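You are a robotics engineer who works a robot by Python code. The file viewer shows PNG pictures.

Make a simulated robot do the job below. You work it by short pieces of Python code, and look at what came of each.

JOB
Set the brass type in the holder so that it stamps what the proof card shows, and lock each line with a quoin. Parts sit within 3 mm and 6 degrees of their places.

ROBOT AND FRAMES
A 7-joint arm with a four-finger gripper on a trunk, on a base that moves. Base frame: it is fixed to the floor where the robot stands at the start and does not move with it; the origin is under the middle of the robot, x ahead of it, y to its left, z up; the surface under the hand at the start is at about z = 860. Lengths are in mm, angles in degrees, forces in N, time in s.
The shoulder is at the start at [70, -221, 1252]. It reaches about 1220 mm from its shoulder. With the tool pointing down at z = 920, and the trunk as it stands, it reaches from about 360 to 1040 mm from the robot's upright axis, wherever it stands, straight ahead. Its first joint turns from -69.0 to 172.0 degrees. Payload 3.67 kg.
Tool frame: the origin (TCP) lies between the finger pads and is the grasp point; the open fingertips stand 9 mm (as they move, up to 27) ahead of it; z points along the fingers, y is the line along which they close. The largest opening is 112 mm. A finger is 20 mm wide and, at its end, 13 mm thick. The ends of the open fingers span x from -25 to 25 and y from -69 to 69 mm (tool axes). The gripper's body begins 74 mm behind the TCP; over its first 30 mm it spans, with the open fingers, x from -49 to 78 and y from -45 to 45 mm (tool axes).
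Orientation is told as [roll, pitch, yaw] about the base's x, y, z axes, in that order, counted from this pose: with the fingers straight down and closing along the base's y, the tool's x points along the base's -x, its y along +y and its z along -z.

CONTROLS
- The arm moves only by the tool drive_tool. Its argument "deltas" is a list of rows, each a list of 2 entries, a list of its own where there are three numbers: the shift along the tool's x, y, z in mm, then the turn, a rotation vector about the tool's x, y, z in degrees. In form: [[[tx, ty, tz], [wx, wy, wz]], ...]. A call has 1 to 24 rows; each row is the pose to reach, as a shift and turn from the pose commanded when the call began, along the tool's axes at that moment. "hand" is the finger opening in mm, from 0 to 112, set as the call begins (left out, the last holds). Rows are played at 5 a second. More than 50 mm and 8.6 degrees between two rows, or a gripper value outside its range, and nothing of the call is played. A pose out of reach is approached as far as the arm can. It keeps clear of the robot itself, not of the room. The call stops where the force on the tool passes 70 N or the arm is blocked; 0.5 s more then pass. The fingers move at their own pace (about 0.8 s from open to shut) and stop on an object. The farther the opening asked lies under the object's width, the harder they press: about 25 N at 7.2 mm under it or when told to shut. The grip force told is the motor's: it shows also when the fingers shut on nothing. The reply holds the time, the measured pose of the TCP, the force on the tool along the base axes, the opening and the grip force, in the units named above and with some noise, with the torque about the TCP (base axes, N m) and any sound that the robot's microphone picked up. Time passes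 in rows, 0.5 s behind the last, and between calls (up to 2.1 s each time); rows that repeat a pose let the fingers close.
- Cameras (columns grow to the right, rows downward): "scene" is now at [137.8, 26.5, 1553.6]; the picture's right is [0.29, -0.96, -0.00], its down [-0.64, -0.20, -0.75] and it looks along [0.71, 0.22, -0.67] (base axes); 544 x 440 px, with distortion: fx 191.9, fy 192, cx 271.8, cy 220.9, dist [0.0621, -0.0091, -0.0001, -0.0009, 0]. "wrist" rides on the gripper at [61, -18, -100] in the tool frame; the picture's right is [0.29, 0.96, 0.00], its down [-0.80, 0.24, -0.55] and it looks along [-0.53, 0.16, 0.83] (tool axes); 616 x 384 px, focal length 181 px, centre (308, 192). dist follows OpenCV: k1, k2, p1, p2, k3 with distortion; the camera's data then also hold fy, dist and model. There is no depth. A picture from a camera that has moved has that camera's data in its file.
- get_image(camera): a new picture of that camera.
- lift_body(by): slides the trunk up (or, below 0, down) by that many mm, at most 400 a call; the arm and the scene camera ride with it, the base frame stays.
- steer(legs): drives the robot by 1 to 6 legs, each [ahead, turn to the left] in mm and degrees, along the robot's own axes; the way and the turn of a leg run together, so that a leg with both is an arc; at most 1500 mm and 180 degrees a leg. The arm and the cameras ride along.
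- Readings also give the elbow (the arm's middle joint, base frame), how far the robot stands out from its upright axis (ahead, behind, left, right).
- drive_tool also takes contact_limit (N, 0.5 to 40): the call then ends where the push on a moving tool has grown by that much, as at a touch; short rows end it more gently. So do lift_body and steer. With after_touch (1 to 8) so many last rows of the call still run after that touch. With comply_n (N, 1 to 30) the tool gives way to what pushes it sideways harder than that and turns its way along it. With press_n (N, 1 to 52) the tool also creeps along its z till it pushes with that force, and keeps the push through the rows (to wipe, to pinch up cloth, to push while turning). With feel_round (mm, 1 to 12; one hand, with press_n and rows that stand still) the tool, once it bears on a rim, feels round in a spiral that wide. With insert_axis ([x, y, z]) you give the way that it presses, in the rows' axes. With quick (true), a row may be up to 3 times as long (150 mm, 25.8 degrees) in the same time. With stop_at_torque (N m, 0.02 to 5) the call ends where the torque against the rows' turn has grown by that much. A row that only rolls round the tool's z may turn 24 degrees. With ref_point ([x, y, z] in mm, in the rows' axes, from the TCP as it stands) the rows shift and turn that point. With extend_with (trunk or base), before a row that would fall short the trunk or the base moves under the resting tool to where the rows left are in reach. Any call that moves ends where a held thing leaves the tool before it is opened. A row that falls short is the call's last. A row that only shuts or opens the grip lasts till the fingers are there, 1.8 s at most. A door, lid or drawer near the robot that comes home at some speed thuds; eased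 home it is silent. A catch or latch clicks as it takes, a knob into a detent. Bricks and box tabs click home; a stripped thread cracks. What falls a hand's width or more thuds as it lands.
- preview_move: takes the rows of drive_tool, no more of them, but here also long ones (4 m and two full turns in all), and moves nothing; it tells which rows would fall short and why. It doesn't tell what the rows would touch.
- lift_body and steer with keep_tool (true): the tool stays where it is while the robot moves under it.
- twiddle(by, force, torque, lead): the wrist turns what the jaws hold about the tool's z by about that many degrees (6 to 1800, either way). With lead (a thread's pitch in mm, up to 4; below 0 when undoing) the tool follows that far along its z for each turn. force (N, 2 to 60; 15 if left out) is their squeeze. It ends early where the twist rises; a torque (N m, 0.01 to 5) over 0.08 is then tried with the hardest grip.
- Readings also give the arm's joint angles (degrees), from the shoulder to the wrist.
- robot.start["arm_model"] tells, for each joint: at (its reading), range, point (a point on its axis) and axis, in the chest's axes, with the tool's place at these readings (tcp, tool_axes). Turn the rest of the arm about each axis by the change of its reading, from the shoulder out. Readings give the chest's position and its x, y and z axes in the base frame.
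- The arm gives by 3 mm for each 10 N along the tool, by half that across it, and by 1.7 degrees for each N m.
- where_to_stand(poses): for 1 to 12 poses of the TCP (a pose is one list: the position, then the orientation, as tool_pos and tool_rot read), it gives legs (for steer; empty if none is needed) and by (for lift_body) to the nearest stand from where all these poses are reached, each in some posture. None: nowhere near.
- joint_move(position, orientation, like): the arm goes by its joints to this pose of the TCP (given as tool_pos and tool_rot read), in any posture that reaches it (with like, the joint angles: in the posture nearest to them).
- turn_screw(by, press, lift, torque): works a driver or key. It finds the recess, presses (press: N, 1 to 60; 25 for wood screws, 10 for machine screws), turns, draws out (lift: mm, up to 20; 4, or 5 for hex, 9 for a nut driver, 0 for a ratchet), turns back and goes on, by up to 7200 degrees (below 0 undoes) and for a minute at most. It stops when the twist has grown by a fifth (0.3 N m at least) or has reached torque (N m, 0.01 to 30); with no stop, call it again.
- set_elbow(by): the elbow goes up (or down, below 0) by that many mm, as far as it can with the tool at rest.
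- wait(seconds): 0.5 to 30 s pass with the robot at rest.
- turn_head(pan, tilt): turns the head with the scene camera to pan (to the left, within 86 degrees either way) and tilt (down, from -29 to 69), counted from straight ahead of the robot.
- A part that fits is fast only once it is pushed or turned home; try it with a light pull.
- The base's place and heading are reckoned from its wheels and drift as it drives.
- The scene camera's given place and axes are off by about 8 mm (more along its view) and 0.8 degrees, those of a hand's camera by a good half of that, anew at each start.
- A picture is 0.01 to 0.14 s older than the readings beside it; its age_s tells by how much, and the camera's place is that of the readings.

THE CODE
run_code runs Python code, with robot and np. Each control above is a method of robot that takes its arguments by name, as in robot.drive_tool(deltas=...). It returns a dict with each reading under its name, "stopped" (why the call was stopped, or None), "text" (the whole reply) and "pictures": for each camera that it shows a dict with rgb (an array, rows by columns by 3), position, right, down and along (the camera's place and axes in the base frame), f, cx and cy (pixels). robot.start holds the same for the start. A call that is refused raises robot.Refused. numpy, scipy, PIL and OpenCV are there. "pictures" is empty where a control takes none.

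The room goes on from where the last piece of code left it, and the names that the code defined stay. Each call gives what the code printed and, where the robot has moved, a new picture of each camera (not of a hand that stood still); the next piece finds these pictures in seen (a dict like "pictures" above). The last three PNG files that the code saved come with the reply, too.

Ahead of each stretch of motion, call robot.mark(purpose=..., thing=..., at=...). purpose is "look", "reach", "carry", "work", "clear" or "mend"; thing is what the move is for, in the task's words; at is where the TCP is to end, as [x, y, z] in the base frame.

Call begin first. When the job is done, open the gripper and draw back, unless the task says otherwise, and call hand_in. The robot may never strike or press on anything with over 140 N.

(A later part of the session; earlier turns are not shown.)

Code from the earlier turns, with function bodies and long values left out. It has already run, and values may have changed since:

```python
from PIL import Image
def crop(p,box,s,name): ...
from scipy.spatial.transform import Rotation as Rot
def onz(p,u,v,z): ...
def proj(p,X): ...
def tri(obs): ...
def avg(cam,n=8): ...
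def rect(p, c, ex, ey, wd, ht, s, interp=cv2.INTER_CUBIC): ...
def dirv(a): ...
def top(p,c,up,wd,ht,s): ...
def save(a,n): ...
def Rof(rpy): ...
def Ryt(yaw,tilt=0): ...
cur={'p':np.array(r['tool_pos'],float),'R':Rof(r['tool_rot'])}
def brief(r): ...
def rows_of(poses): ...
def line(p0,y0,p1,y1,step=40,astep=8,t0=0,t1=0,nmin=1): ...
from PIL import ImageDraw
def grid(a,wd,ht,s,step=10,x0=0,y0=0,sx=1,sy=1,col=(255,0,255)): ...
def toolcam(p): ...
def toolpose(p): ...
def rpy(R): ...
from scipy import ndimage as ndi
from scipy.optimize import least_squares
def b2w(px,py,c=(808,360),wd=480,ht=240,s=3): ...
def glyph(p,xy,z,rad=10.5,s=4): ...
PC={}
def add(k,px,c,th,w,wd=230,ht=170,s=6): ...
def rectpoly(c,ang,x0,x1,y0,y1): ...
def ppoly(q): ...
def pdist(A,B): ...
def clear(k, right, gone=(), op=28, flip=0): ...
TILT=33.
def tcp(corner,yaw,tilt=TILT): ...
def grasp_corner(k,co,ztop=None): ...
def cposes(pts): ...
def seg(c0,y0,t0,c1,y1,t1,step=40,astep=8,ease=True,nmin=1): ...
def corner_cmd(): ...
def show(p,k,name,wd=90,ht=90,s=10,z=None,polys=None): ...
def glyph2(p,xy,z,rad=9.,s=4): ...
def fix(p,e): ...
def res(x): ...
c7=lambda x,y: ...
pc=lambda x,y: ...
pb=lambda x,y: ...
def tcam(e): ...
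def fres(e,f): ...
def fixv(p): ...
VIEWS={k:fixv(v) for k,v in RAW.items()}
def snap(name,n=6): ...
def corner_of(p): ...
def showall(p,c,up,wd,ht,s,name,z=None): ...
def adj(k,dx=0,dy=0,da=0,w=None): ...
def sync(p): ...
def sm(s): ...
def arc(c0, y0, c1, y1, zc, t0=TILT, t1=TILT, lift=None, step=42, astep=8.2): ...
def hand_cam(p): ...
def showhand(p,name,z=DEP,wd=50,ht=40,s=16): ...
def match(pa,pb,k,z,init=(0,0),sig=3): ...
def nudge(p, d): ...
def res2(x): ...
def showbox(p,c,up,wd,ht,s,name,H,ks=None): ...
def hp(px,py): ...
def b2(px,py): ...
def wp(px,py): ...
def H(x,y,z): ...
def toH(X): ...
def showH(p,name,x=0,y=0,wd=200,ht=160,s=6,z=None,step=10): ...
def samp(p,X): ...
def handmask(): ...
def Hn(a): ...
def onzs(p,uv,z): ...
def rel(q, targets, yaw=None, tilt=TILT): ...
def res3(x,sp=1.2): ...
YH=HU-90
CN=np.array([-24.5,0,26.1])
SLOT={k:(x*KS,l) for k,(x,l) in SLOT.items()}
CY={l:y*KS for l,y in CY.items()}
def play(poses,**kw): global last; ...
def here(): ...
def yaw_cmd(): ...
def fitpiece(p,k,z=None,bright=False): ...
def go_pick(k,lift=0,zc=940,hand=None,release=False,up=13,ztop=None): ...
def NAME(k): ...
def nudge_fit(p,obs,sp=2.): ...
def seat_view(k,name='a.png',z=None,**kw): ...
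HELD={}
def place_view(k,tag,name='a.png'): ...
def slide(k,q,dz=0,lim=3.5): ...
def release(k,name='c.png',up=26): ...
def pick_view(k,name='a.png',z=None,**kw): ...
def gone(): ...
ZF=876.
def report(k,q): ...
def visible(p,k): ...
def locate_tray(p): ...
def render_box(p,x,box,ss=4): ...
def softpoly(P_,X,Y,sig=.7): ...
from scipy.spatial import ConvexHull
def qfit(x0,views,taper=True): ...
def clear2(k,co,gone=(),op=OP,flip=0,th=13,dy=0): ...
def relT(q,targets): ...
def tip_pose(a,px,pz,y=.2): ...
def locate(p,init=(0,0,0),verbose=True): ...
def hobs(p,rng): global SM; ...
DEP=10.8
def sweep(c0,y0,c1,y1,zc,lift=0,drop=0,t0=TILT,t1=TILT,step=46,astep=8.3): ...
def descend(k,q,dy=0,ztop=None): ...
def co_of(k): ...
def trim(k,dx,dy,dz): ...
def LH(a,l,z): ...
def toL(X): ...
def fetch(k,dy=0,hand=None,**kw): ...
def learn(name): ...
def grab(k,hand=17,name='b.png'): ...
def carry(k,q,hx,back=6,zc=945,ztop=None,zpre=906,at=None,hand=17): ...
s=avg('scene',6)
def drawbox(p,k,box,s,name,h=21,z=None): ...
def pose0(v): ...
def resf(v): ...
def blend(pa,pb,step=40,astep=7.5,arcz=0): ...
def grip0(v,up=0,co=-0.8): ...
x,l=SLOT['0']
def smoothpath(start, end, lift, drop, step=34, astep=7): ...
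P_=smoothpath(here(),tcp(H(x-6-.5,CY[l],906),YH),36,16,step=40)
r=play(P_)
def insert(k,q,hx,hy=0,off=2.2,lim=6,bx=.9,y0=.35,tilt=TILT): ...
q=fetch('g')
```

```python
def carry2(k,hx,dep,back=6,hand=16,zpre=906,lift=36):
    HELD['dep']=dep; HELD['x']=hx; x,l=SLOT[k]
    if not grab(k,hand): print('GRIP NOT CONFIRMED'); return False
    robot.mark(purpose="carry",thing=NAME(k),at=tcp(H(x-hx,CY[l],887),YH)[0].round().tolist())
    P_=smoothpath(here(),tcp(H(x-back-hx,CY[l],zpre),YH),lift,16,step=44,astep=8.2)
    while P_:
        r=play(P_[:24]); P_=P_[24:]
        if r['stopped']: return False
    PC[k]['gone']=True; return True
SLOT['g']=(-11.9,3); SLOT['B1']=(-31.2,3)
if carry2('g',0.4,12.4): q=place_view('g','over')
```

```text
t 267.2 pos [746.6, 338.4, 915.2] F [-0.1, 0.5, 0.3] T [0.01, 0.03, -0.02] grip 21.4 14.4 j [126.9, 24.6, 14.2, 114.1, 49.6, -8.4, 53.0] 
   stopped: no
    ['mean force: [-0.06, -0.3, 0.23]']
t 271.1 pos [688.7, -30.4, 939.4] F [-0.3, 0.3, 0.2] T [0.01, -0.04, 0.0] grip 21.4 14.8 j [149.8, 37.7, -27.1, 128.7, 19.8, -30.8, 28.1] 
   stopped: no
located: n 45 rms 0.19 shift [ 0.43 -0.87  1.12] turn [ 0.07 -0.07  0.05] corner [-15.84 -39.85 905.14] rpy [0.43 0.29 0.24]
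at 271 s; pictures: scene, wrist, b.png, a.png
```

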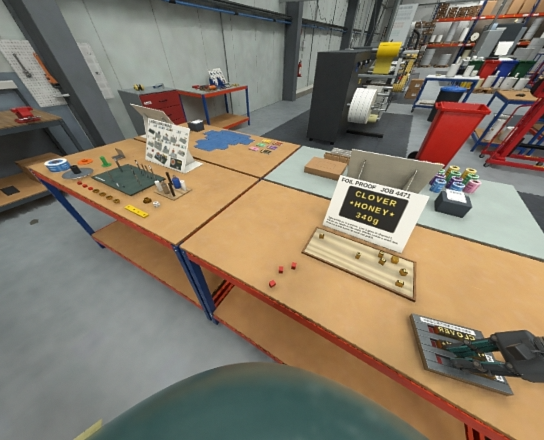

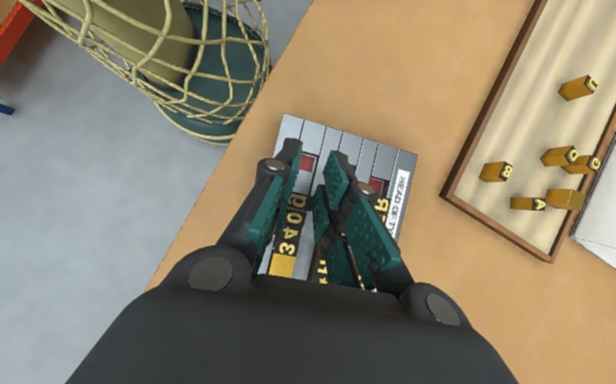

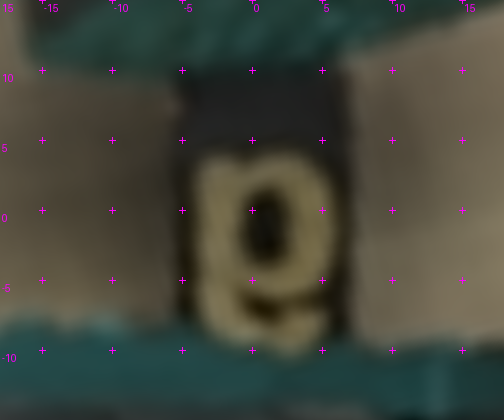

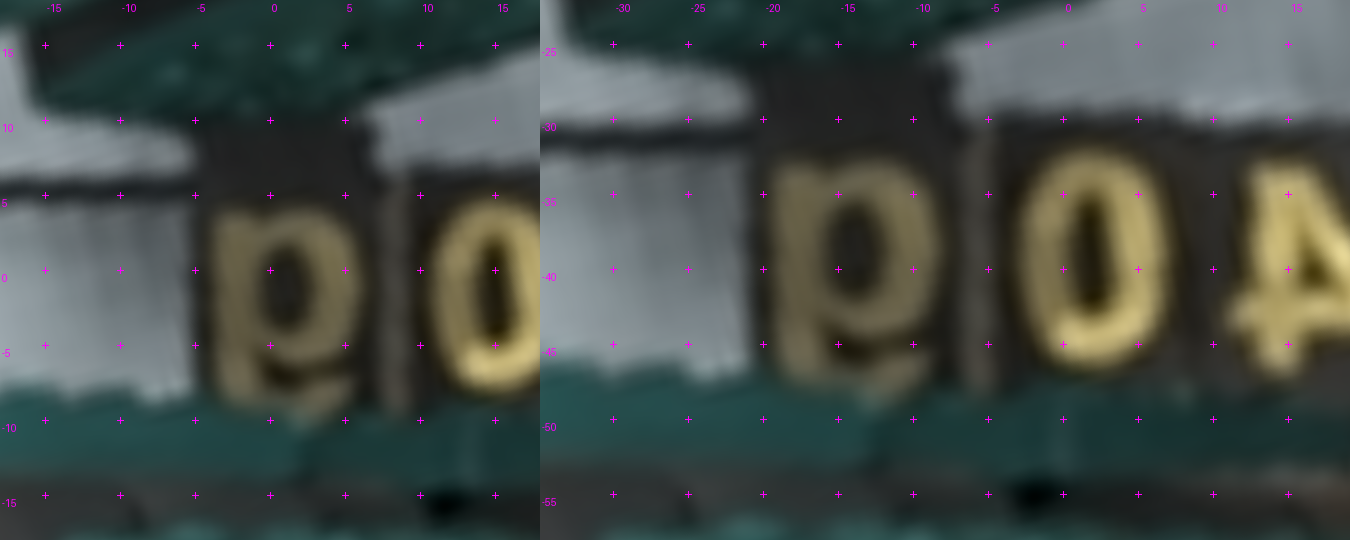

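```python
HELD['dep']=12; insert('g',q,0.9,bx=.4,y0=.35); q=place_view('g','in'); report('g',q)
```

```text
t 272.6 pos [691.5, -31.9, 922.2] F [0.2, 0.6, -0.9] T [-0.01, -0.01, 0.05] grip 21.4 14.9 j [147.8, 39.3, -26.3, 127.7, 19.6, -29.7, 27.4] 
   stopped: no
located: n 57 rms 0.27 shift [0.71 0.88 0.24] turn [ 0.05 -0.06  0.1 ] corner [-12.54 -39.58 886.9 ] rpy [0.52 0.33 0.27]
g centre now -11.6 want -11.9, y off 0.5, bottom 876.9
at 273 s; pictures: scene, wrist, a.png
```

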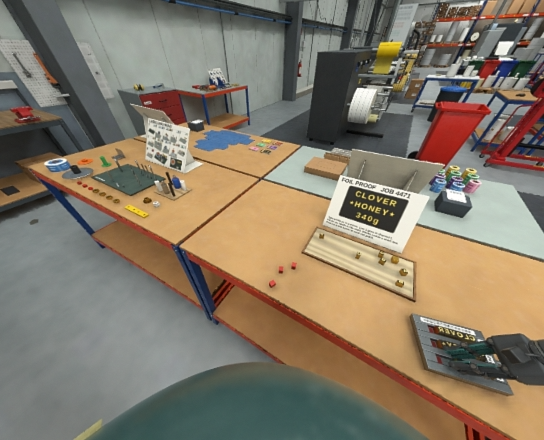

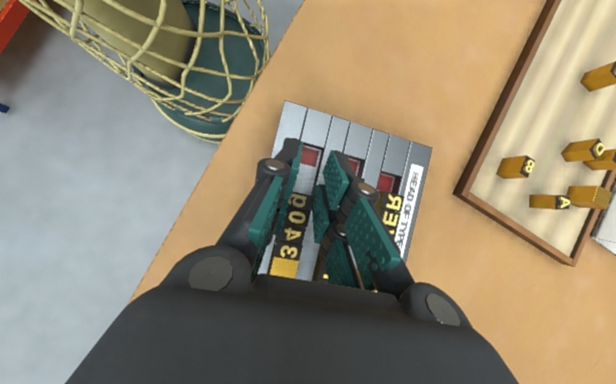

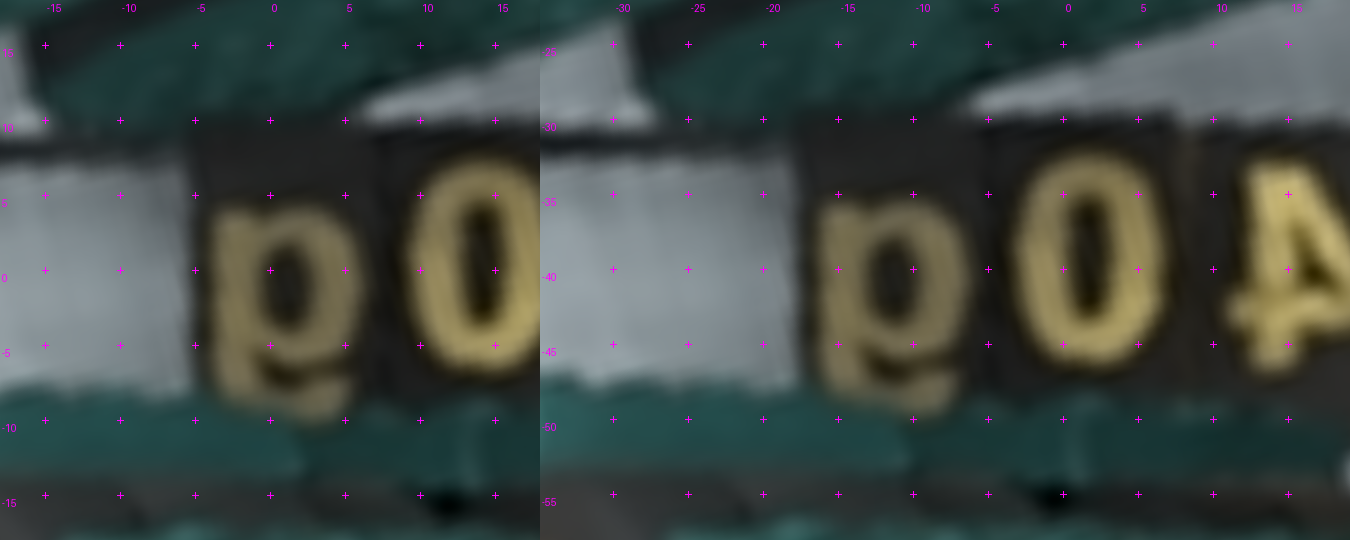

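```python
print('card right foot',onz(VIEWS['at3'],74,239,861),'left foot',onz(VIEWS['pre4'],505,73,861),onz(VIEWS['lost0'],560,152,861))
A_=onz(VIEWS['at3'],74,239,861); B_=onz(VIEWS['pre4'],505,73,861); n_=np.cross(B_-A_,[0,0,1]); n_/=np.linalg.norm(n_); print(n_)
print('top right (scene)',[ (z,((onz(s,429.5,196.5,z)-onz(s,402,252.5,861))@n_).round(0),((onz(s,429.5,196.5,z)-onz(s,402,252.5,861))@np.cross([0,0,1],n_)).round(0)) for z in(950,1000,1050,1100)])
o=PC['B1']; print('B1 to card foot',(np.r_[o['xy'],861]-A_)@n_, 'along',(np.r_[o['xy'],861]-A_)@np.cross([0,0,1],n_))
for phi in(121.6,-58.4):
    o['phi']=phi; o['co']=2; g=grasp_corner('B1',2); yw=phi-90; p,R=tcp(g,yw)
    print(phi,clear2('B1',2,gone()),[(nm,round(float((p+R@np.array(v)-A_)@n_)),round(float((p+R@np.array(v))[2]-861))) for nm,v in dict(cam=[85,-18,-100],wrist=[-45,0,-200],bodyL=[-49,45,-74],bodyR=[-49,-45,-74],b2=[78,45,-74],b3=[78,-45,-74]).items()])
    P_=cposes(sweep(corner_cmd()+[0,0,26],yaw_cmd(),g+[0,0,DEP+17],yw,940,drop=8)+[(g,yw,TILT)])
    print(len(P_),robot.preview_move(deltas=rows_of(P_[-24:]))['text'][:500])
```

```text
card right foot [984.19 254.61 861.  ] left foot [839.23 586.78 861.  ] [835.41 579.85 861.  ]
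[ 0.92  0.4  -0.  ]
top right (scene) [(950, np.float64(392.0), np.float64(-58.0)), (1000, np.float64(295.0), np.float64(-36.0)), (1050, np.float64(198.0), np.float64(-13.0)), (1100, np.float64(101.0), np.float64(9.0))]
B1 to card foot -71.53203936356411 along 21.692118264444925
121.6 (17.0, 'G') [('cam', -90, 184), ('wrist', 69, 198), ('bodyL', -2, 90), ('bodyR', 11, 90), ('b2', -107, 159), ('b3', -94, 159)]
16 every row is in reach
-58.4 (16.4, 'G') [('cam', -53, 184), ('wrist', -212, 198), ('bodyL', -142, 90), ('bodyR', -154, 90), ('b2', -36, 159), ('b3', -49, 159)]
18 every row is in reach
at 273 s; pictures: scene, wrist
```

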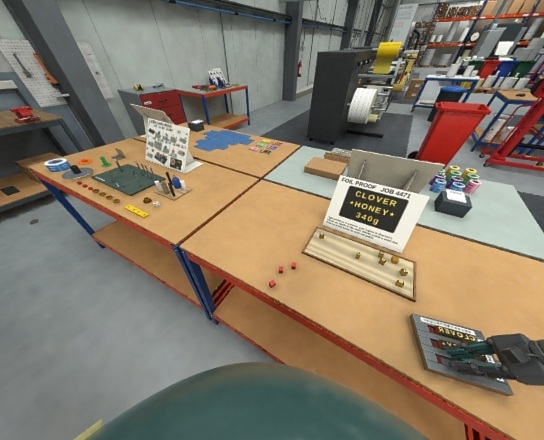

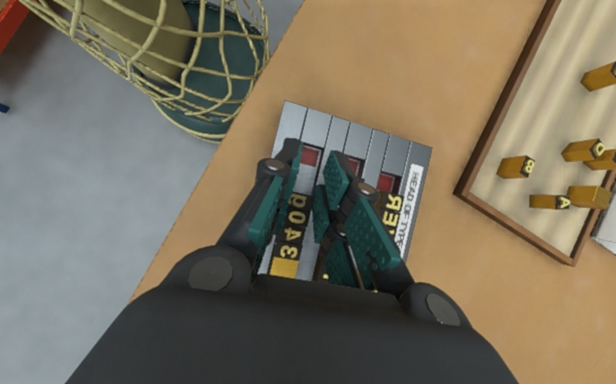

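```python
PC['B1']['phi']=121.6; PC['B1']['co']=1.5; PC['B1']['w']=24.4
release('g'); q=fetch('B1',bright=True)
```

```text
t 273.9 pos [690.9, -30.1, 947.9] F [-0.5, -0.4, -0.3] T [0.01, 0.0, 0.02] grip 28.6 0.0 j [150.7, 37.1, -27.9, 128.7, 19.9, -31.7, 28.1] 
   stopped: no
located: n 44 rms 0.19 shift [-0.49 -1.34  1.61] turn [ 0.08 -0.09  0.06] corner [-13.8  -40.76 913.75] rpy [0.45 0.05 0.2 ]
t 277.3 pos [906.5, 242.2, 943.0] F [0.2, -1.4, -0.4] T [0.0, -0.03, 0.0] grip 28.6 0.1 j [117.2, 11.5, 2.6, 74.1, -8.6, -76.0, 3.3] 
   stopped: no
tray: too few ['U']
B1 moved [ 0.03 -0.8 ] turn 0.8 width seen 24.0 [-0.3 -0.2 -0.1 -0.4] [-0.2 -0.2 -0.2 -0.3] [-0.3  0.3  0. ] | corner rel [  2.65  -0.75 908.04] vs cmd [ 1.39 -0.8   0.16]
fit ok True clearance (16.8, 'D')
t 278.4 pos [904.3, 243.3, 915.4] F [0.6, -0.4, -0.1] T [0.01, 0.01, 0.01] grip 28.6 0.1 j [115.0, 11.3, 2.8, 73.5, -8.7, -74.5, 3.0] 
   stopped: no
tray located by ['A', 'U'] rms 0.01 [-0.08  0.36 -0.5  -0.   -0.01  0.01]
corner rel [ 0.25  1.48 11.12] want 1.5 10.8 yaw err -0.1
at 278 s; pictures: scene, wrist, c.png, a.png, b.png
```

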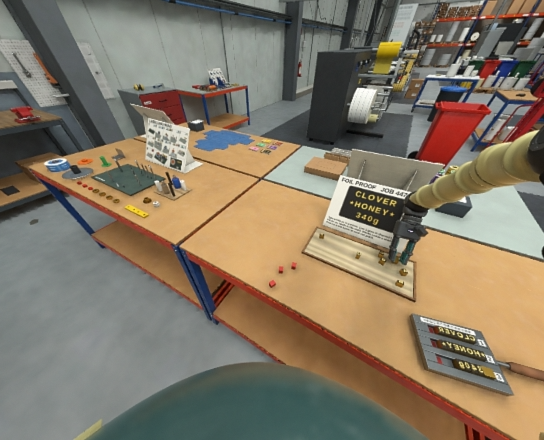

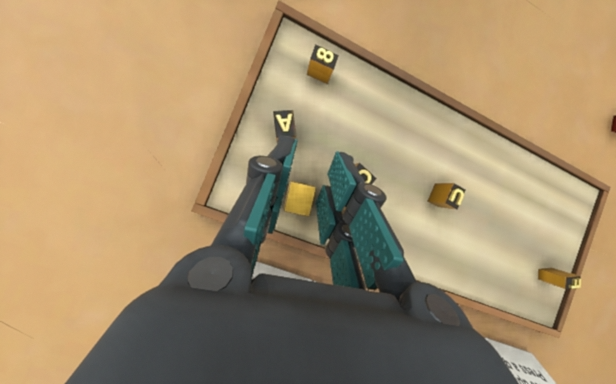

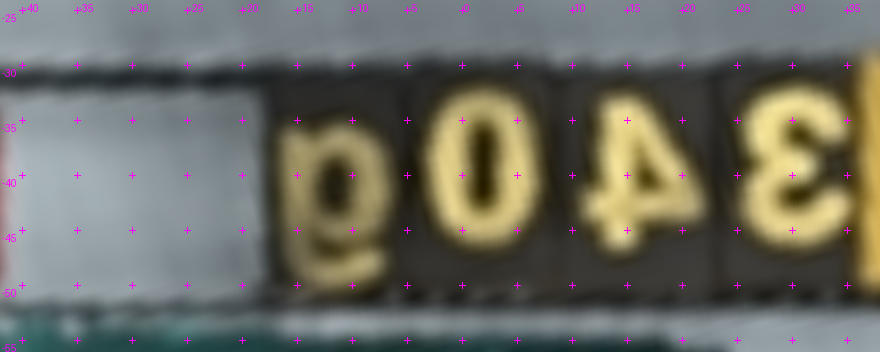

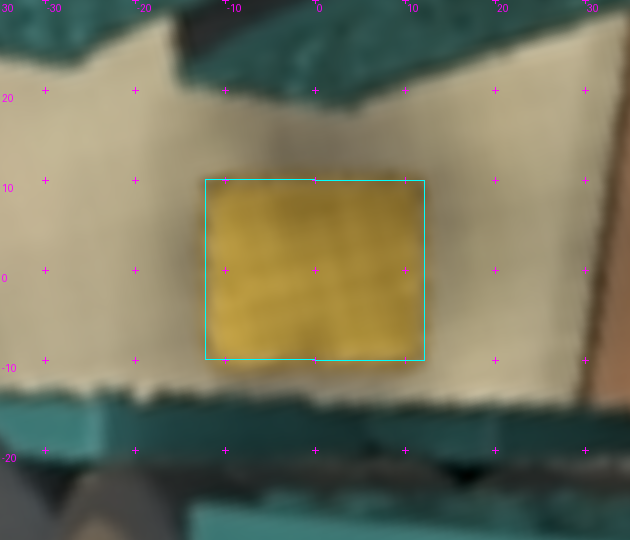

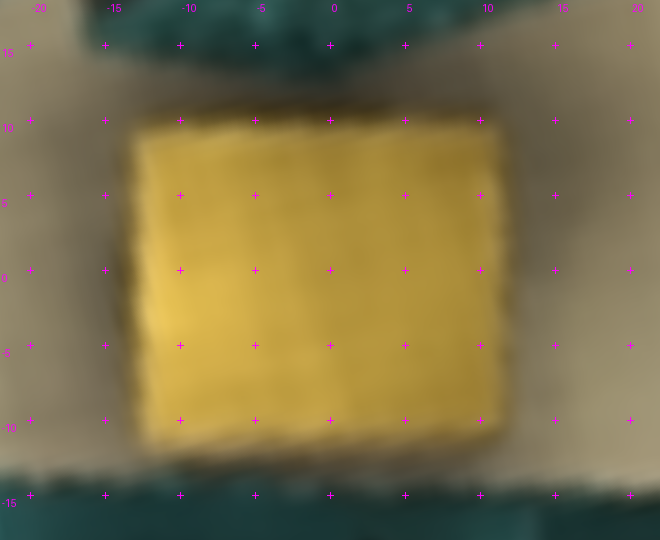

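```python
SLOT['B1']=(-30.9,3)
if carry2('B1',-0.75,11.1,back=6.5): q=place_view('B1','over')
```

```text
t 279.1 pos [904.8, 243.3, 915.1] F [-0.5, 0.6, 1.6] T [0.01, 0.06, 0.03] grip 21.3 14.6 j [114.9, 11.4, 2.8, 73.4, -8.7, -74.6, 2.9] 
   stopped: no
    ['mean force: [-0.38, 0.0, 0.22]']
t 283.6 pos [678.4, -11.5, 940.3] F [-0.4, -0.3, -1.2] T [0.01, 0.0, 0.02] grip 21.3 14.6 j [149.4, 37.2, -25.2, 130.1, 20.5, -29.2, 28.8] 
   stopped: no
located: n 14 rms 0.18 shift [ 0.82 -1.5   1.05] turn [ 0.04 -0.04  0.12] corner [-36.01 -39.2  905.79] rpy [0.45 0.38 0.52]
at 284 s; pictures: scene, wrist, b.png, a.png
```

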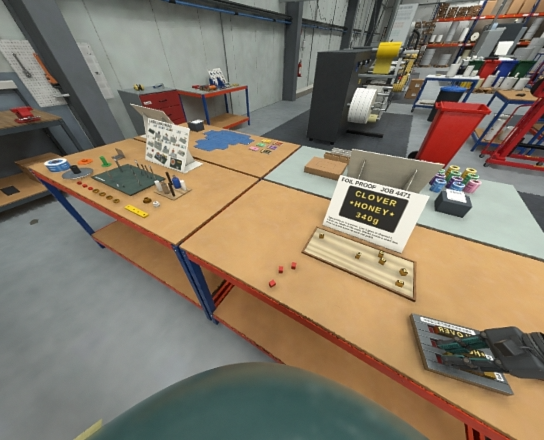

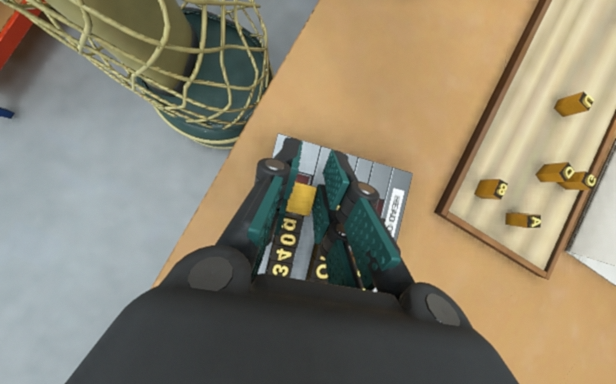

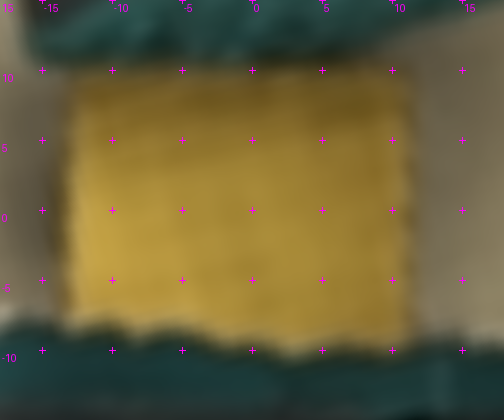

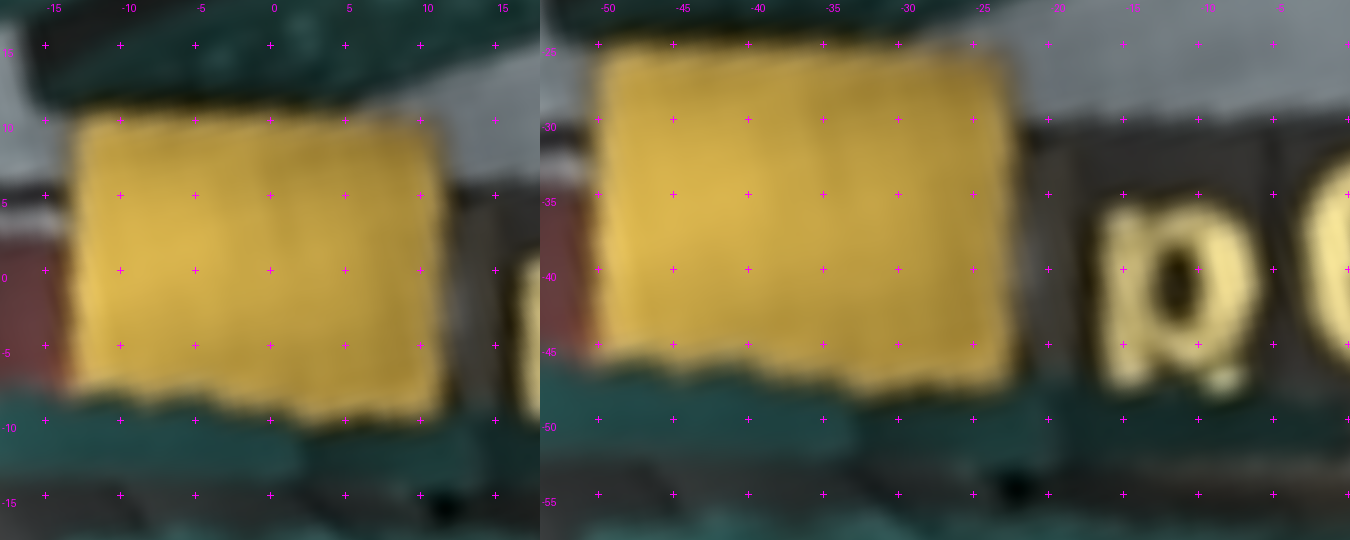

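```python
insert('B1',q,-0.8,bx=1.0,y0=.35); q=place_view('B1','in'); report('B1',q)
```

```text
t 285.2 pos [681.0, -19.0, 920.8] F [1.7, 3.8, 0.3] T [0.08, -0.09, 0.0] grip 21.3 14.6 j [147.8, 39.1, -25.0, 129.3, 20.2, -27.5, 27.8] 
   stopped: no
located: n 38 rms 0.18 shift [ 0.13 -0.78  1.38] turn [ 0.06 -0.05  0.02] corner [-28.19 -40.16 887.93] rpy [ 0.76 -0.07  0.33]
B1 centre now -29.0 want -30.9, y off -0.1, bottom 877.0
at 285 s; pictures: scene, wrist, a.png
```

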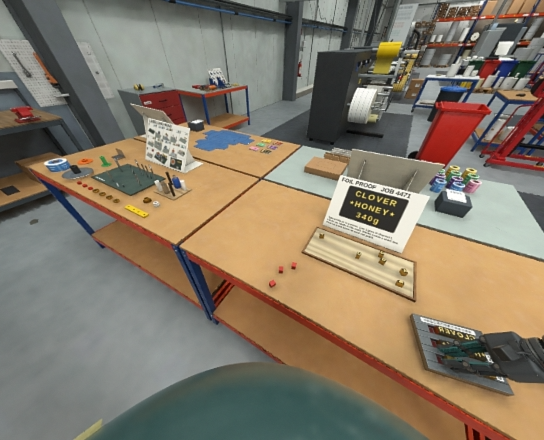

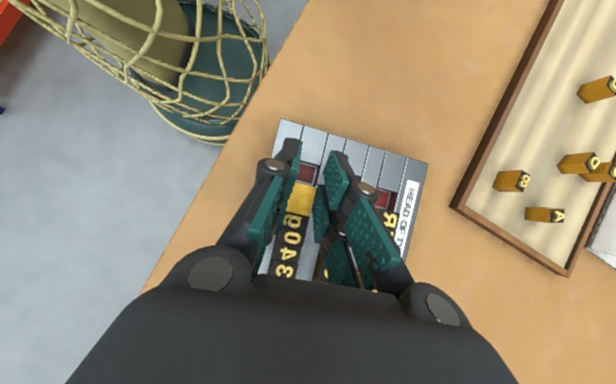

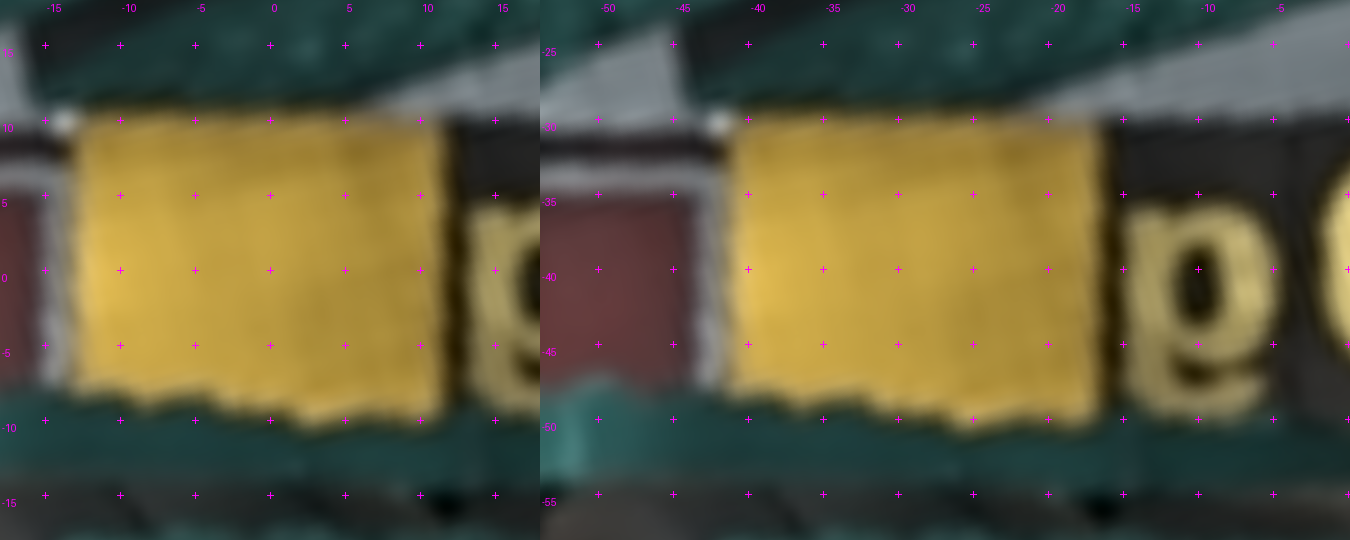

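```python
QX={'Q1':(545,468),'Q2':(491,483),'Q3':(425,452)}
res_={}
for k_,xy in QX.items():
    L=[]
    for nm,v in VIEWS.items():
        if v['rgb'].shape[1]!=616: continue
        X=np.r_[xy,872.]; d=X-v['position']
        if d@np.array(v['along'])<30: continue
        uv=proj(v,X)[0]
        if 8<uv[0]<608 and 8<uv[1]<376:
            pt=np.asarray(v['rgb'],float)[int(uv[1])-7:int(uv[1])+8,int(uv[0])-7:int(uv[0])+8]
            red=((pt[...,0]>70)&(pt[...,1]<.42*pt[...,0])).sum()
            if red>15: L.append((round(float(d@np.array(v['along']))),nm,uv.round(0).tolist(),int(red)))
    L.sort(); res_[k_]=L; print(k_,L[:8])
ims=[]
for k_,L in res_.items():
    row=[]
    for d,nm,uv,_ in (L+L+L+L+L)[:5]:
        a=Image.fromarray(np.asarray(VIEWS[nm]['rgb']).astype(np.uint8)).crop((int(uv[0])-22,int(uv[1])-22,int(uv[0])+22,int(uv[1])+22)).resize((264,264),Image.BICUBIC); ImageDraw.Draw(a).text((2,2),k_+' '+nm); row.append(np.array(a))
    if row: ims.append(np.hstack(row))
save(np.vstack(ims),'a.png'); s=avg('scene',8); crop(s,(262,255,304,293),22,'b.png')
```

```text
Q1 [(136, 'atN', [94.0, 112.0], 209), (136, 'heldN', [95.0, 112.0], 200), (138, 'atE2', [97.0, 116.0], 225), (140, 'atV', [138.0, 33.0], 225), (159, 'preO2', [95.0, 11.0], 225), (164, 'preE2', [128.0, 123.0], 125), (167, 'preV', [163.0, 56.0], 225), (168, 'preN', [131.0, 123.0], 57)]
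Q2 [(129, 'atN', [32.0, 48.0], 225), (129, 'heldN', [33.0, 48.0], 225), (130, 'atE2', [23.0, 65.0], 225), (157, 'preE2', [68.0, 81.0], 225), (161, 'preN', [85.0, 71.0], 225), (209, 'preS2', [428.0, 11.0], 217), (220, 'c3', [592.0, 282.0], 216), (224, 'preH', [505.0, 12.0], 221)]
Q3 [(255, 'c1', [607.0, 156.0], 198), (255, 'pre3', [561.0, 364.0], 211), (262, 'c2', [580.0, 240.0], 173), (288, 'w1', [537.0, 72.0], 167), (521, 'h8', [343.0, 45.0], 49), (537, 'h7', [340.0, 53.0], 46), (543, 'm11', [343.0, 42.0], 48), (553, 'm10', [341.0, 48.0], 44)]
at 285 s; pictures: a.png, b.png
```

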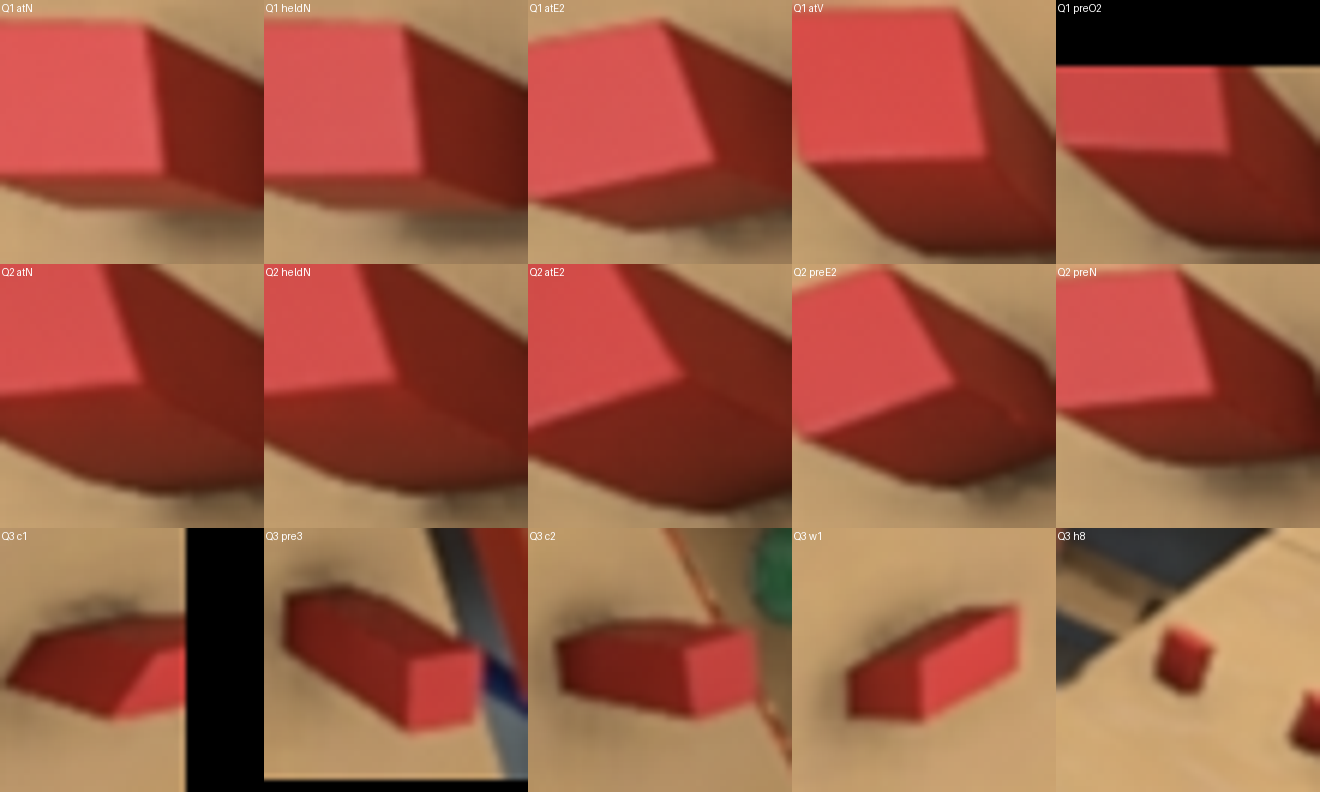

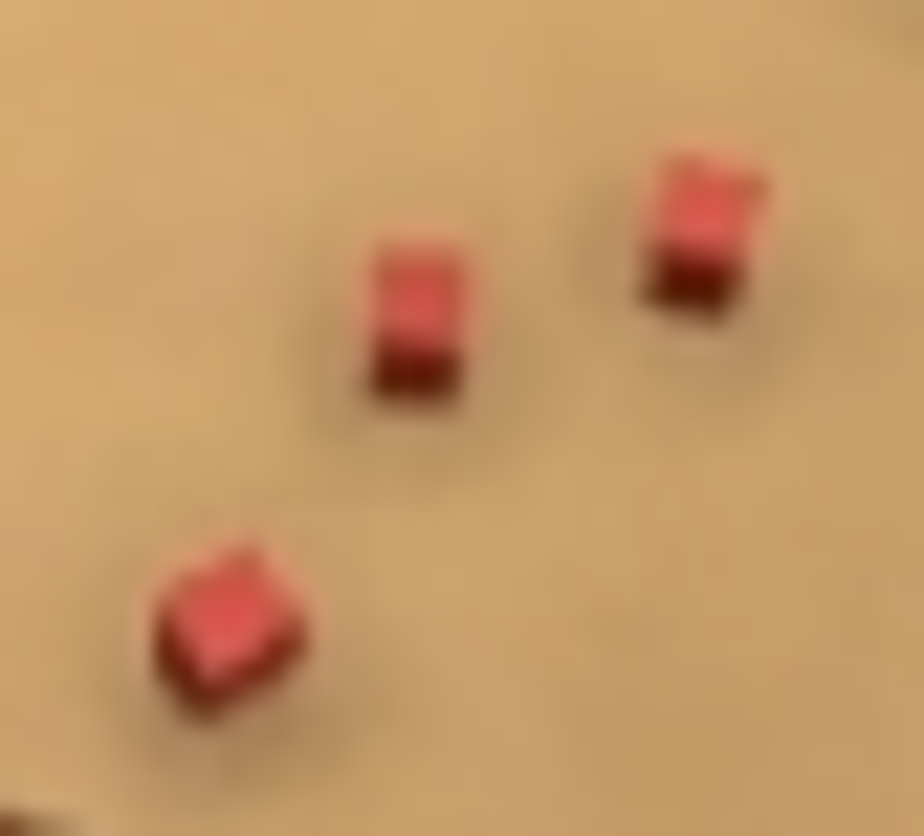

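```python
ims=[]
for k_,nms in {'Q1':['atN','atE2','atV','preV'],'Q2':['atN','preE2','preN','c3'],'Q3':['c1','pre3','c2','w1']}.items():
    row=[]
    for nm in nms:
        uv=proj(VIEWS[nm],np.r_[QX[k_],872.])[0]
        a=Image.fromarray(np.asarray(VIEWS[nm]['rgb']).astype(np.uint8)).crop((int(uv[0])-42,int(uv[1])-42,int(uv[0])+42,int(uv[1])+42)).resize((336,336),Image.BICUBIC); ImageDraw.Draw(a).text((2,2),k_+' '+nm); row.append(np.array(a))
    ims.append(np.hstack(row))
save(np.vstack(ims),'a.png')
```

```text
at 285 s; pictures: a.png
```

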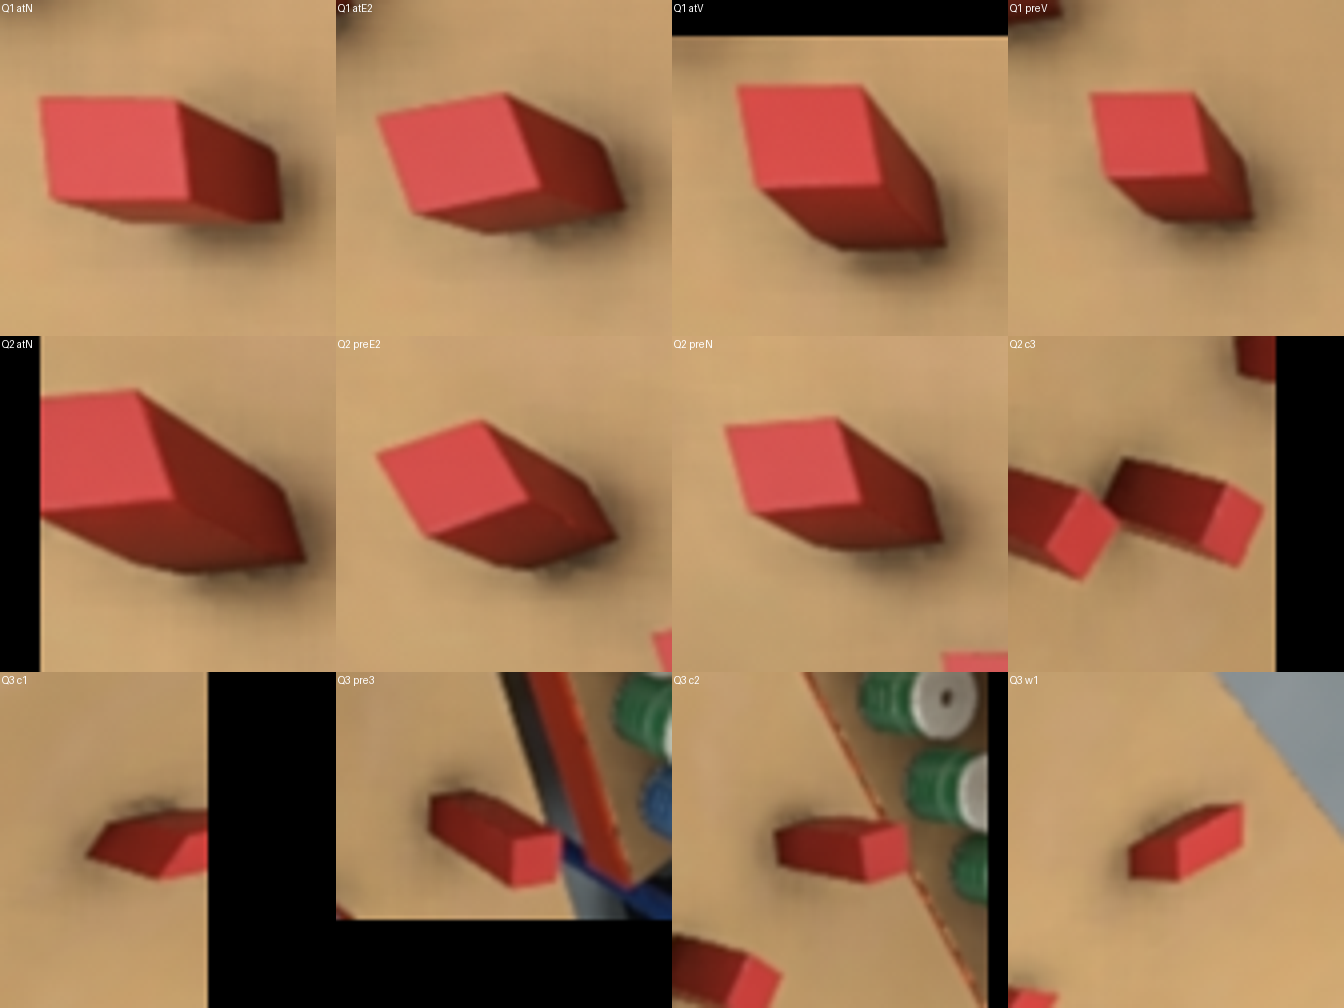

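```python
def qverts(x):
    cx,cy,a,w,d,zt,h,ht,wb,db=x; ex=dirv(a-90)[:2];ey=dirv(a)[:2]; S=[(-1,-1),(1,-1),(1,1),(-1,1)]
    ring=lambda w,d,z: np.array([np.r_[np.array([cx,cy])+ex*i*w/2+ey*j*d/2,z] for i,j in S])
    return ring(w,d,zt),ring(w,d,zt-h+ht),ring(wb,db,zt-h)
def qfit2(x0,views,prior=None,shift=3,mask=None):
    data=[]
    for v in views:
        p=VIEWS[v]; A=proj(p,np.vstack(qverts(x0))); lo=np.maximum(np.floor(A.min(0)-6).astype(int),0); hi=np.minimum(np.ceil(A.max(0)+6).astype(int),[615,383])
        X,Y=np.meshgrid(np.arange(lo[0],hi[0]),np.arange(lo[1],hi[1])); I=np.asarray(p['rgb'],float)[lo[1]:hi[1],lo[0]:hi[0]]; data.append((v,X,Y,I))
    def f(x):
        out=[]
        for i,(v,X,Y,I) in enumerate(data):
            s_=x[10+2*i:12+2*i]; A=proj(VIEWS[v],np.vstack(qverts(x[:10])))+s_; T=A[:4]
            sil=softpoly(A[ConvexHull(A).vertices],X,Y); tp=softpoly(T,X,Y); u=(X-X.mean())/10;w_=(Y-Y.mean())/10
            M=np.stack([tp,sil-tp,(sil-tp)*u,(sil-tp)*w_,1-sil,(1-sil)*u,(1-sil)*w_],-1).reshape(-1,7); c=np.linalg.lstsq(M,I.reshape(-1,3),rcond=None)[0]
            out+=[((M@c-I.reshape(-1,3))/12).ravel(),s_*shift]
        if prior is not None: out.append((x[:10]-x0)*prior)
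        return np.concatenate(out)
    o=least_squares(f,np.r_[x0,np.zeros(2*len(data))],loss='soft_l1',x_scale=1,max_nfev=60); return o.x[:10],o.x[10:],o.cost
QF={}
for k_,nms,a in [('Q1',['atN','atE2','atV','preV','preE2','preN'],38),('Q2',['atN','atE2','preE2','preN','preS2'],46)]:
    x,sh,c=qfit2(np.array([*QX[k_],a,17.5,20,882.5,21,7,13,20.]),nms); QF[k_]=x; print(k_,x.round(2),sh.round(1),round(c))
for a in(0,90):
    x,sh,c=qfit2(np.r_[QX['Q3'],a,QF['Q1'][3:]],['pre3','c2','w1'],prior=np.array([0,0,0,20,20,20,20,20,20,20]),shift=.5); print('Q3',x.round(2),sh.round(1),round(c)); QF['Q3_%d'%a]=x
```

```text
Q1 [536.02 465.63  37.93  18.13  21.07 873.41  23.96  24.2   17.24  20.31] [ 2.4 -0.2  5.  -1.3  6.8 -2.3  4.9 -4.4  5.7 -0.7  4.5  0. ] 12477
Q2 [484.06 479.14  48.24  17.27  19.99 881.86  20.69  20.84  15.36  19.6 ] [13.1 -0.1 14.6 -1.  11.9 -0.9 11.  -0.7  0.2  8.1] 12747
Q3 [431.83 435.99  -9.47  18.09  21.16 873.39  22.52  22.52  17.18  20.31] [ 9.4 14.6  3.7 10.2 11.9  6.9] 8171
Q3 [416.66 455.48  74.51  21.55  19.57 873.67  22.67  22.67  17.25  20.22] [ 1.5  2.6 -5.   0.1 -0.7  1.8] 8591
at 285 s; pictures: none, as the robot has not moved
```

```python
def cuv(k_,nm,x,y,col,row):
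    uv=proj(VIEWS[nm],np.r_[QX[k_],872.])[0]; return (VIEWS[nm],int(uv[0])-42+(x-336*col)/4-.5,int(uv[1])-42+(y-336*row)/4-.5)
Q1c={'A':[('atN',39,97,0),('atE2',377,116,1),('atV',737,86,2),('preV',1089,93,3)],
     'B':[('atN',176,100,0),('atE2',504,93,1),('atV',862,85,2),('preV',1194,93,3)],
     'C':[('atN',190,200,0),('atE2',541,188,1),('atV',881,184,2),('preV',1208,175,3)],
     'D':[('atN',51,199,0),('atE2',414,213,1),('atV',757,187,2),('preV',1107,178,3)],
     'Cf':[('atN',284,220,0),('atE2',627,209,1),('atV',947,245,2),('preV',1254,218,3)]}
for n_,L in Q1c.items():
    ob=[cuv('Q1',nm,x,y,c,0) for nm,x,y,c in L]; X,e=tri(ob); print(n_,X.round(1),np.array(e).ravel(), [onz(*o_,882 if len(n_)==1 else 861)[:2].round(1).tolist() for o_ in ob])
Q2c={'A':[('preE2',376,455,1),('preN',724,427,2)],'B':[('atN',138,390,0),('preE2',482,420,1),('preN',838,417,2)],'C':[('atN',175,498,0),('preE2',529,498,1),('preN',862,502,2)],'D':[('preE2',427,536,1),('preN',751,512,2)]}
for n_,L in Q2c.items():
    ob=[cuv('Q2',nm,x,y,c,1) for nm,x,y,c in L]; print('Q2',n_,[onz(*o_,882)[:2].round(1).tolist() for o_ in ob])
Q3c={'pre3':([(514,838),(561,831),(559,880),(514,887)],1),'c2':([(861,832),(905,821),(910,869),(870,883)],2),'w1':([(1177,845),(1243,803),(1243,845),(1180,880)],3)}
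for nm,(L,c) in Q3c.items(): print('Q3',nm,[onz(*cuv('Q3',nm,x,y,c,2),882)[:2].round(1).tolist() for x,y in L])
```

```text
A [531.8 469.  881.3] [ 1.1  0.5 -1.2 -0.8 -1.5 -2.1  1.   2. ] [[531.8, 469.0], [533.3, 468.7], [533.9, 468.0], [531.0, 469.8]]
B [548.3 481.1 881.8] [ 1.1  0.7 -0.8 -0.8 -1.1 -1.9  0.5  1.7] [[547.7, 481.1], [549.1, 480.8], [549.7, 480.3], [547.5, 482.0]]
C [558.4 467.6 880.9] [ 0.8  0.4 -0.9 -0.7 -0.9 -1.6  0.7  1.6] [[558.8, 467.8], [560.0, 467.4], [560.4, 466.6], [558.1, 468.2]]
D [542.5 455.3 881.2] [ 1.4  0.6 -0.9 -0.6 -1.2 -1.9  0.5  1.6] [[542.4, 455.4], [543.9, 455.2], [544.6, 454.4], [542.2, 456.1]]
Cf [556.8 470.1 861.5] [ 0.6  0.5 -0.9 -1.  -0.8 -1.4  0.7  1.6] [[555.8, 470.1], [557.3, 469.6], [557.4, 469.7], [555.2, 471.3]]
Q2 A [[477.9, 481.9], [476.1, 483.2]]
Q2 B [[489.7, 497.3], [491.5, 496.7], [489.8, 498.5]]
Q2 C [[502.8, 485.8], [504.1, 485.6], [502.9, 486.7]]
Q2 D [[490.9, 470.6], [489.2, 471.9]]
Q3 pre3 [[442.9, 438.0], [422.4, 438.3], [422.0, 455.4], [441.7, 455.0]]
Q3 c2 [[437.8, 440.8], [417.2, 442.2], [417.6, 459.6], [436.6, 459.5]]
Q3 w1 [[434.9, 445.5], [414.4, 444.1], [414.2, 460.6], [434.3, 460.3]]
at 285 s; pictures: none, as the robot has not moved
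```

```python
ZQ=881.4; QD=8.7
PC['Q1']=dict(xy=np.array([545.9,468.2]),phi=37.1,w=17.3,d=20.1,co=1.3); PC['Q2']=dict(xy=np.array([490.2,484.3]),phi=48.4,w=17.3,d=20.1,co=1.3); PC['Q3']=dict(xy=np.array([428.,450.]),phi=-2.,w=17.3,d=20.1,co=1.3)
for k in('Q1','Q2','Q3'):
    g=grasp_corner(k,1.3,ZQ+DEP-QD); print(k,robot.preview_move(deltas=rows_of([tcp(g+[0,0,60],PC[k]['phi']-90),tcp(g,PC[k]['phi']-90)]))['text'][:200])
def qtop(cam,c,up,z,w=17.3,d=20.1):
    # fits the bright red top face in the plane z; returns centre, heading, width, depth
    c=np.array(c[:2],float); t=np.arange(-4,4.01,.1)
    for it in range(5):
        ex=dirv(up-90);ey=dirv(up); C=np.r_[c,z]; rng=t if it<2 else t[20:-20]
        def edge(P0,N,T):
            a,_=samp(cam,P0+rng[:,None,None]*N+np.array([-.7,0,.7])[None,:,None]*T); a=a.mean(1)
            g=np.clip((a[:,0]-a[:,1])/np.maximum((a[:8,0]-a[:8,1]).mean(),1),0,1.1); dd=-ndi.gaussian_filter1d(g,4,order=1); return rng[np.argmax(dd)]
        ys=[-6,-2,2,6]; xs=[-5,0,5]
        Rr=np.array([edge(C+ex*w/2+ey*y,ex,ey) for y in ys]); Ll=np.array([edge(C-ex*w/2+ey*y,-ex,ey) for y in ys])
        Tt=np.array([edge(C+ey*d/2+ex*x,ey,ex) for x in xs]); Bb=np.array([edge(C-ey*d/2+ex*x,-ey,ex) for x in xs])
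        sl=np.polyfit(ys,(Rr-Ll)/2,1); s2=np.polyfit(xs,(Tt-Bb)/2,1)
        c=c+sl[1]*ex[:2]+s2[1]*ey[:2]; up+=float(np.clip(np.degrees(-sl[0]*.6+s2[0]*.4),-6,6))
    return c,up,w+np.mean(Rr+Ll),d+np.mean(Tt+Bb),(Rr,Ll,Tt,Bb)
def redblob(p,xy,z=ZQ):
    a=top(p,np.r_[xy,z],90,50,50,4).astype(float); m=(a[...,0]-a[...,1]>105)&(a[...,0]>165)
    lab,n=ndi.label(m); i=1+np.argmax([(lab==j+1).sum() for j in range(n)]); yy,xx=np.nonzero(lab==i)
    return np.array(xy)+[(xx.mean()+.5)/4-25,25-(yy.mean()+.5)/4]
def qpre(k):
    p=snap('pre'+k,8); o=PC[k]; old=o['xy'].copy(); c,up,w_,d_,e=qtop(p,redblob(p,old),o['phi'],ZQ); print(k,'moved',(c-old).round(1),'turn %.1f size %.2f %.2f'%(up-o['phi'],w_,d_),e,'corner vs cmd',corner_of(p)[0]-corner_cmd())
    o['xy'],o['phi']=c,up; show(p,k,'a.png',wd=70,ht=60,s=9,z=ZQ); return p
release('B1'); go_pick('Q1',up=17,ztop=ZQ+DEP-QD,zc=935); q=qpre('Q1')
```

```text
Q1 every row is in reach
Q2 every row is in reach
Q3 every row is in reach
t 287.5 pos [680.7, -20.5, 947.4] F [-0.2, 0.6, 1.5] T [-0.04, 0.0, -0.01] grip 28.3 0.2 j [150.6, 36.4, -26.6, 130.0, 20.4, -30.3, 28.9] 
   stopped: no
located: n 20 rms 0.21 shift [ 0.42 -1.79  1.86] turn [ 0.05 -0.02  0.05] corner [-27.51 -41.2  914.51] rpy [ 0.02 -0.09 -0.05]
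t 291.6 pos [542.5, 471.5, 936.3] F [-0.3, 0.1, -0.3] T [-0.02, -0.02, -0.03] grip 28.3 0.1 j [126.6, 5.6, 25.9, 115.4, 47.3, -11.8, 54.6] 
   stopped: no
Traceback (most recent call last):
  File "code144", line 26, in <module>
    release('B1'); go_pick('Q1',up=17,ztop=ZQ+DEP-QD,zc=935); q=qpre('Q1')
                                                                ~~~~^^^^^^
  File "code144", line 24, in qpre
    p=snap('pre'+k,8); o=PC[k]; old=o['xy'].copy(); c,up,w_,d_,e=qtop(p,redblob(p,old),o['phi'],ZQ); print(k,'moved',(c-old).round(1),'turn %.1f size %.2f %.2f'%(up-o['phi'],w_,d_),e,'corner vs cmd',corner_of(p)[0]-corner_cmd())
                                                                        ~~~~~~~^^^^^^^
  File "code144", line 21, in redblob
    lab,n=ndi.label(m); i=1+np.argmax([(lab==j+1).sum() for j in range(n)]); yy,xx=np.nonzero(lab==i)
                            ~~~~~~~~~^^^^^^^^^^^^^^^^^^^^^^^^^^^^^^^^^^^^^^
ValueError: attempt to get argmax of an empty sequence
at 292 s; pictures: scene, wrist, c.png
```

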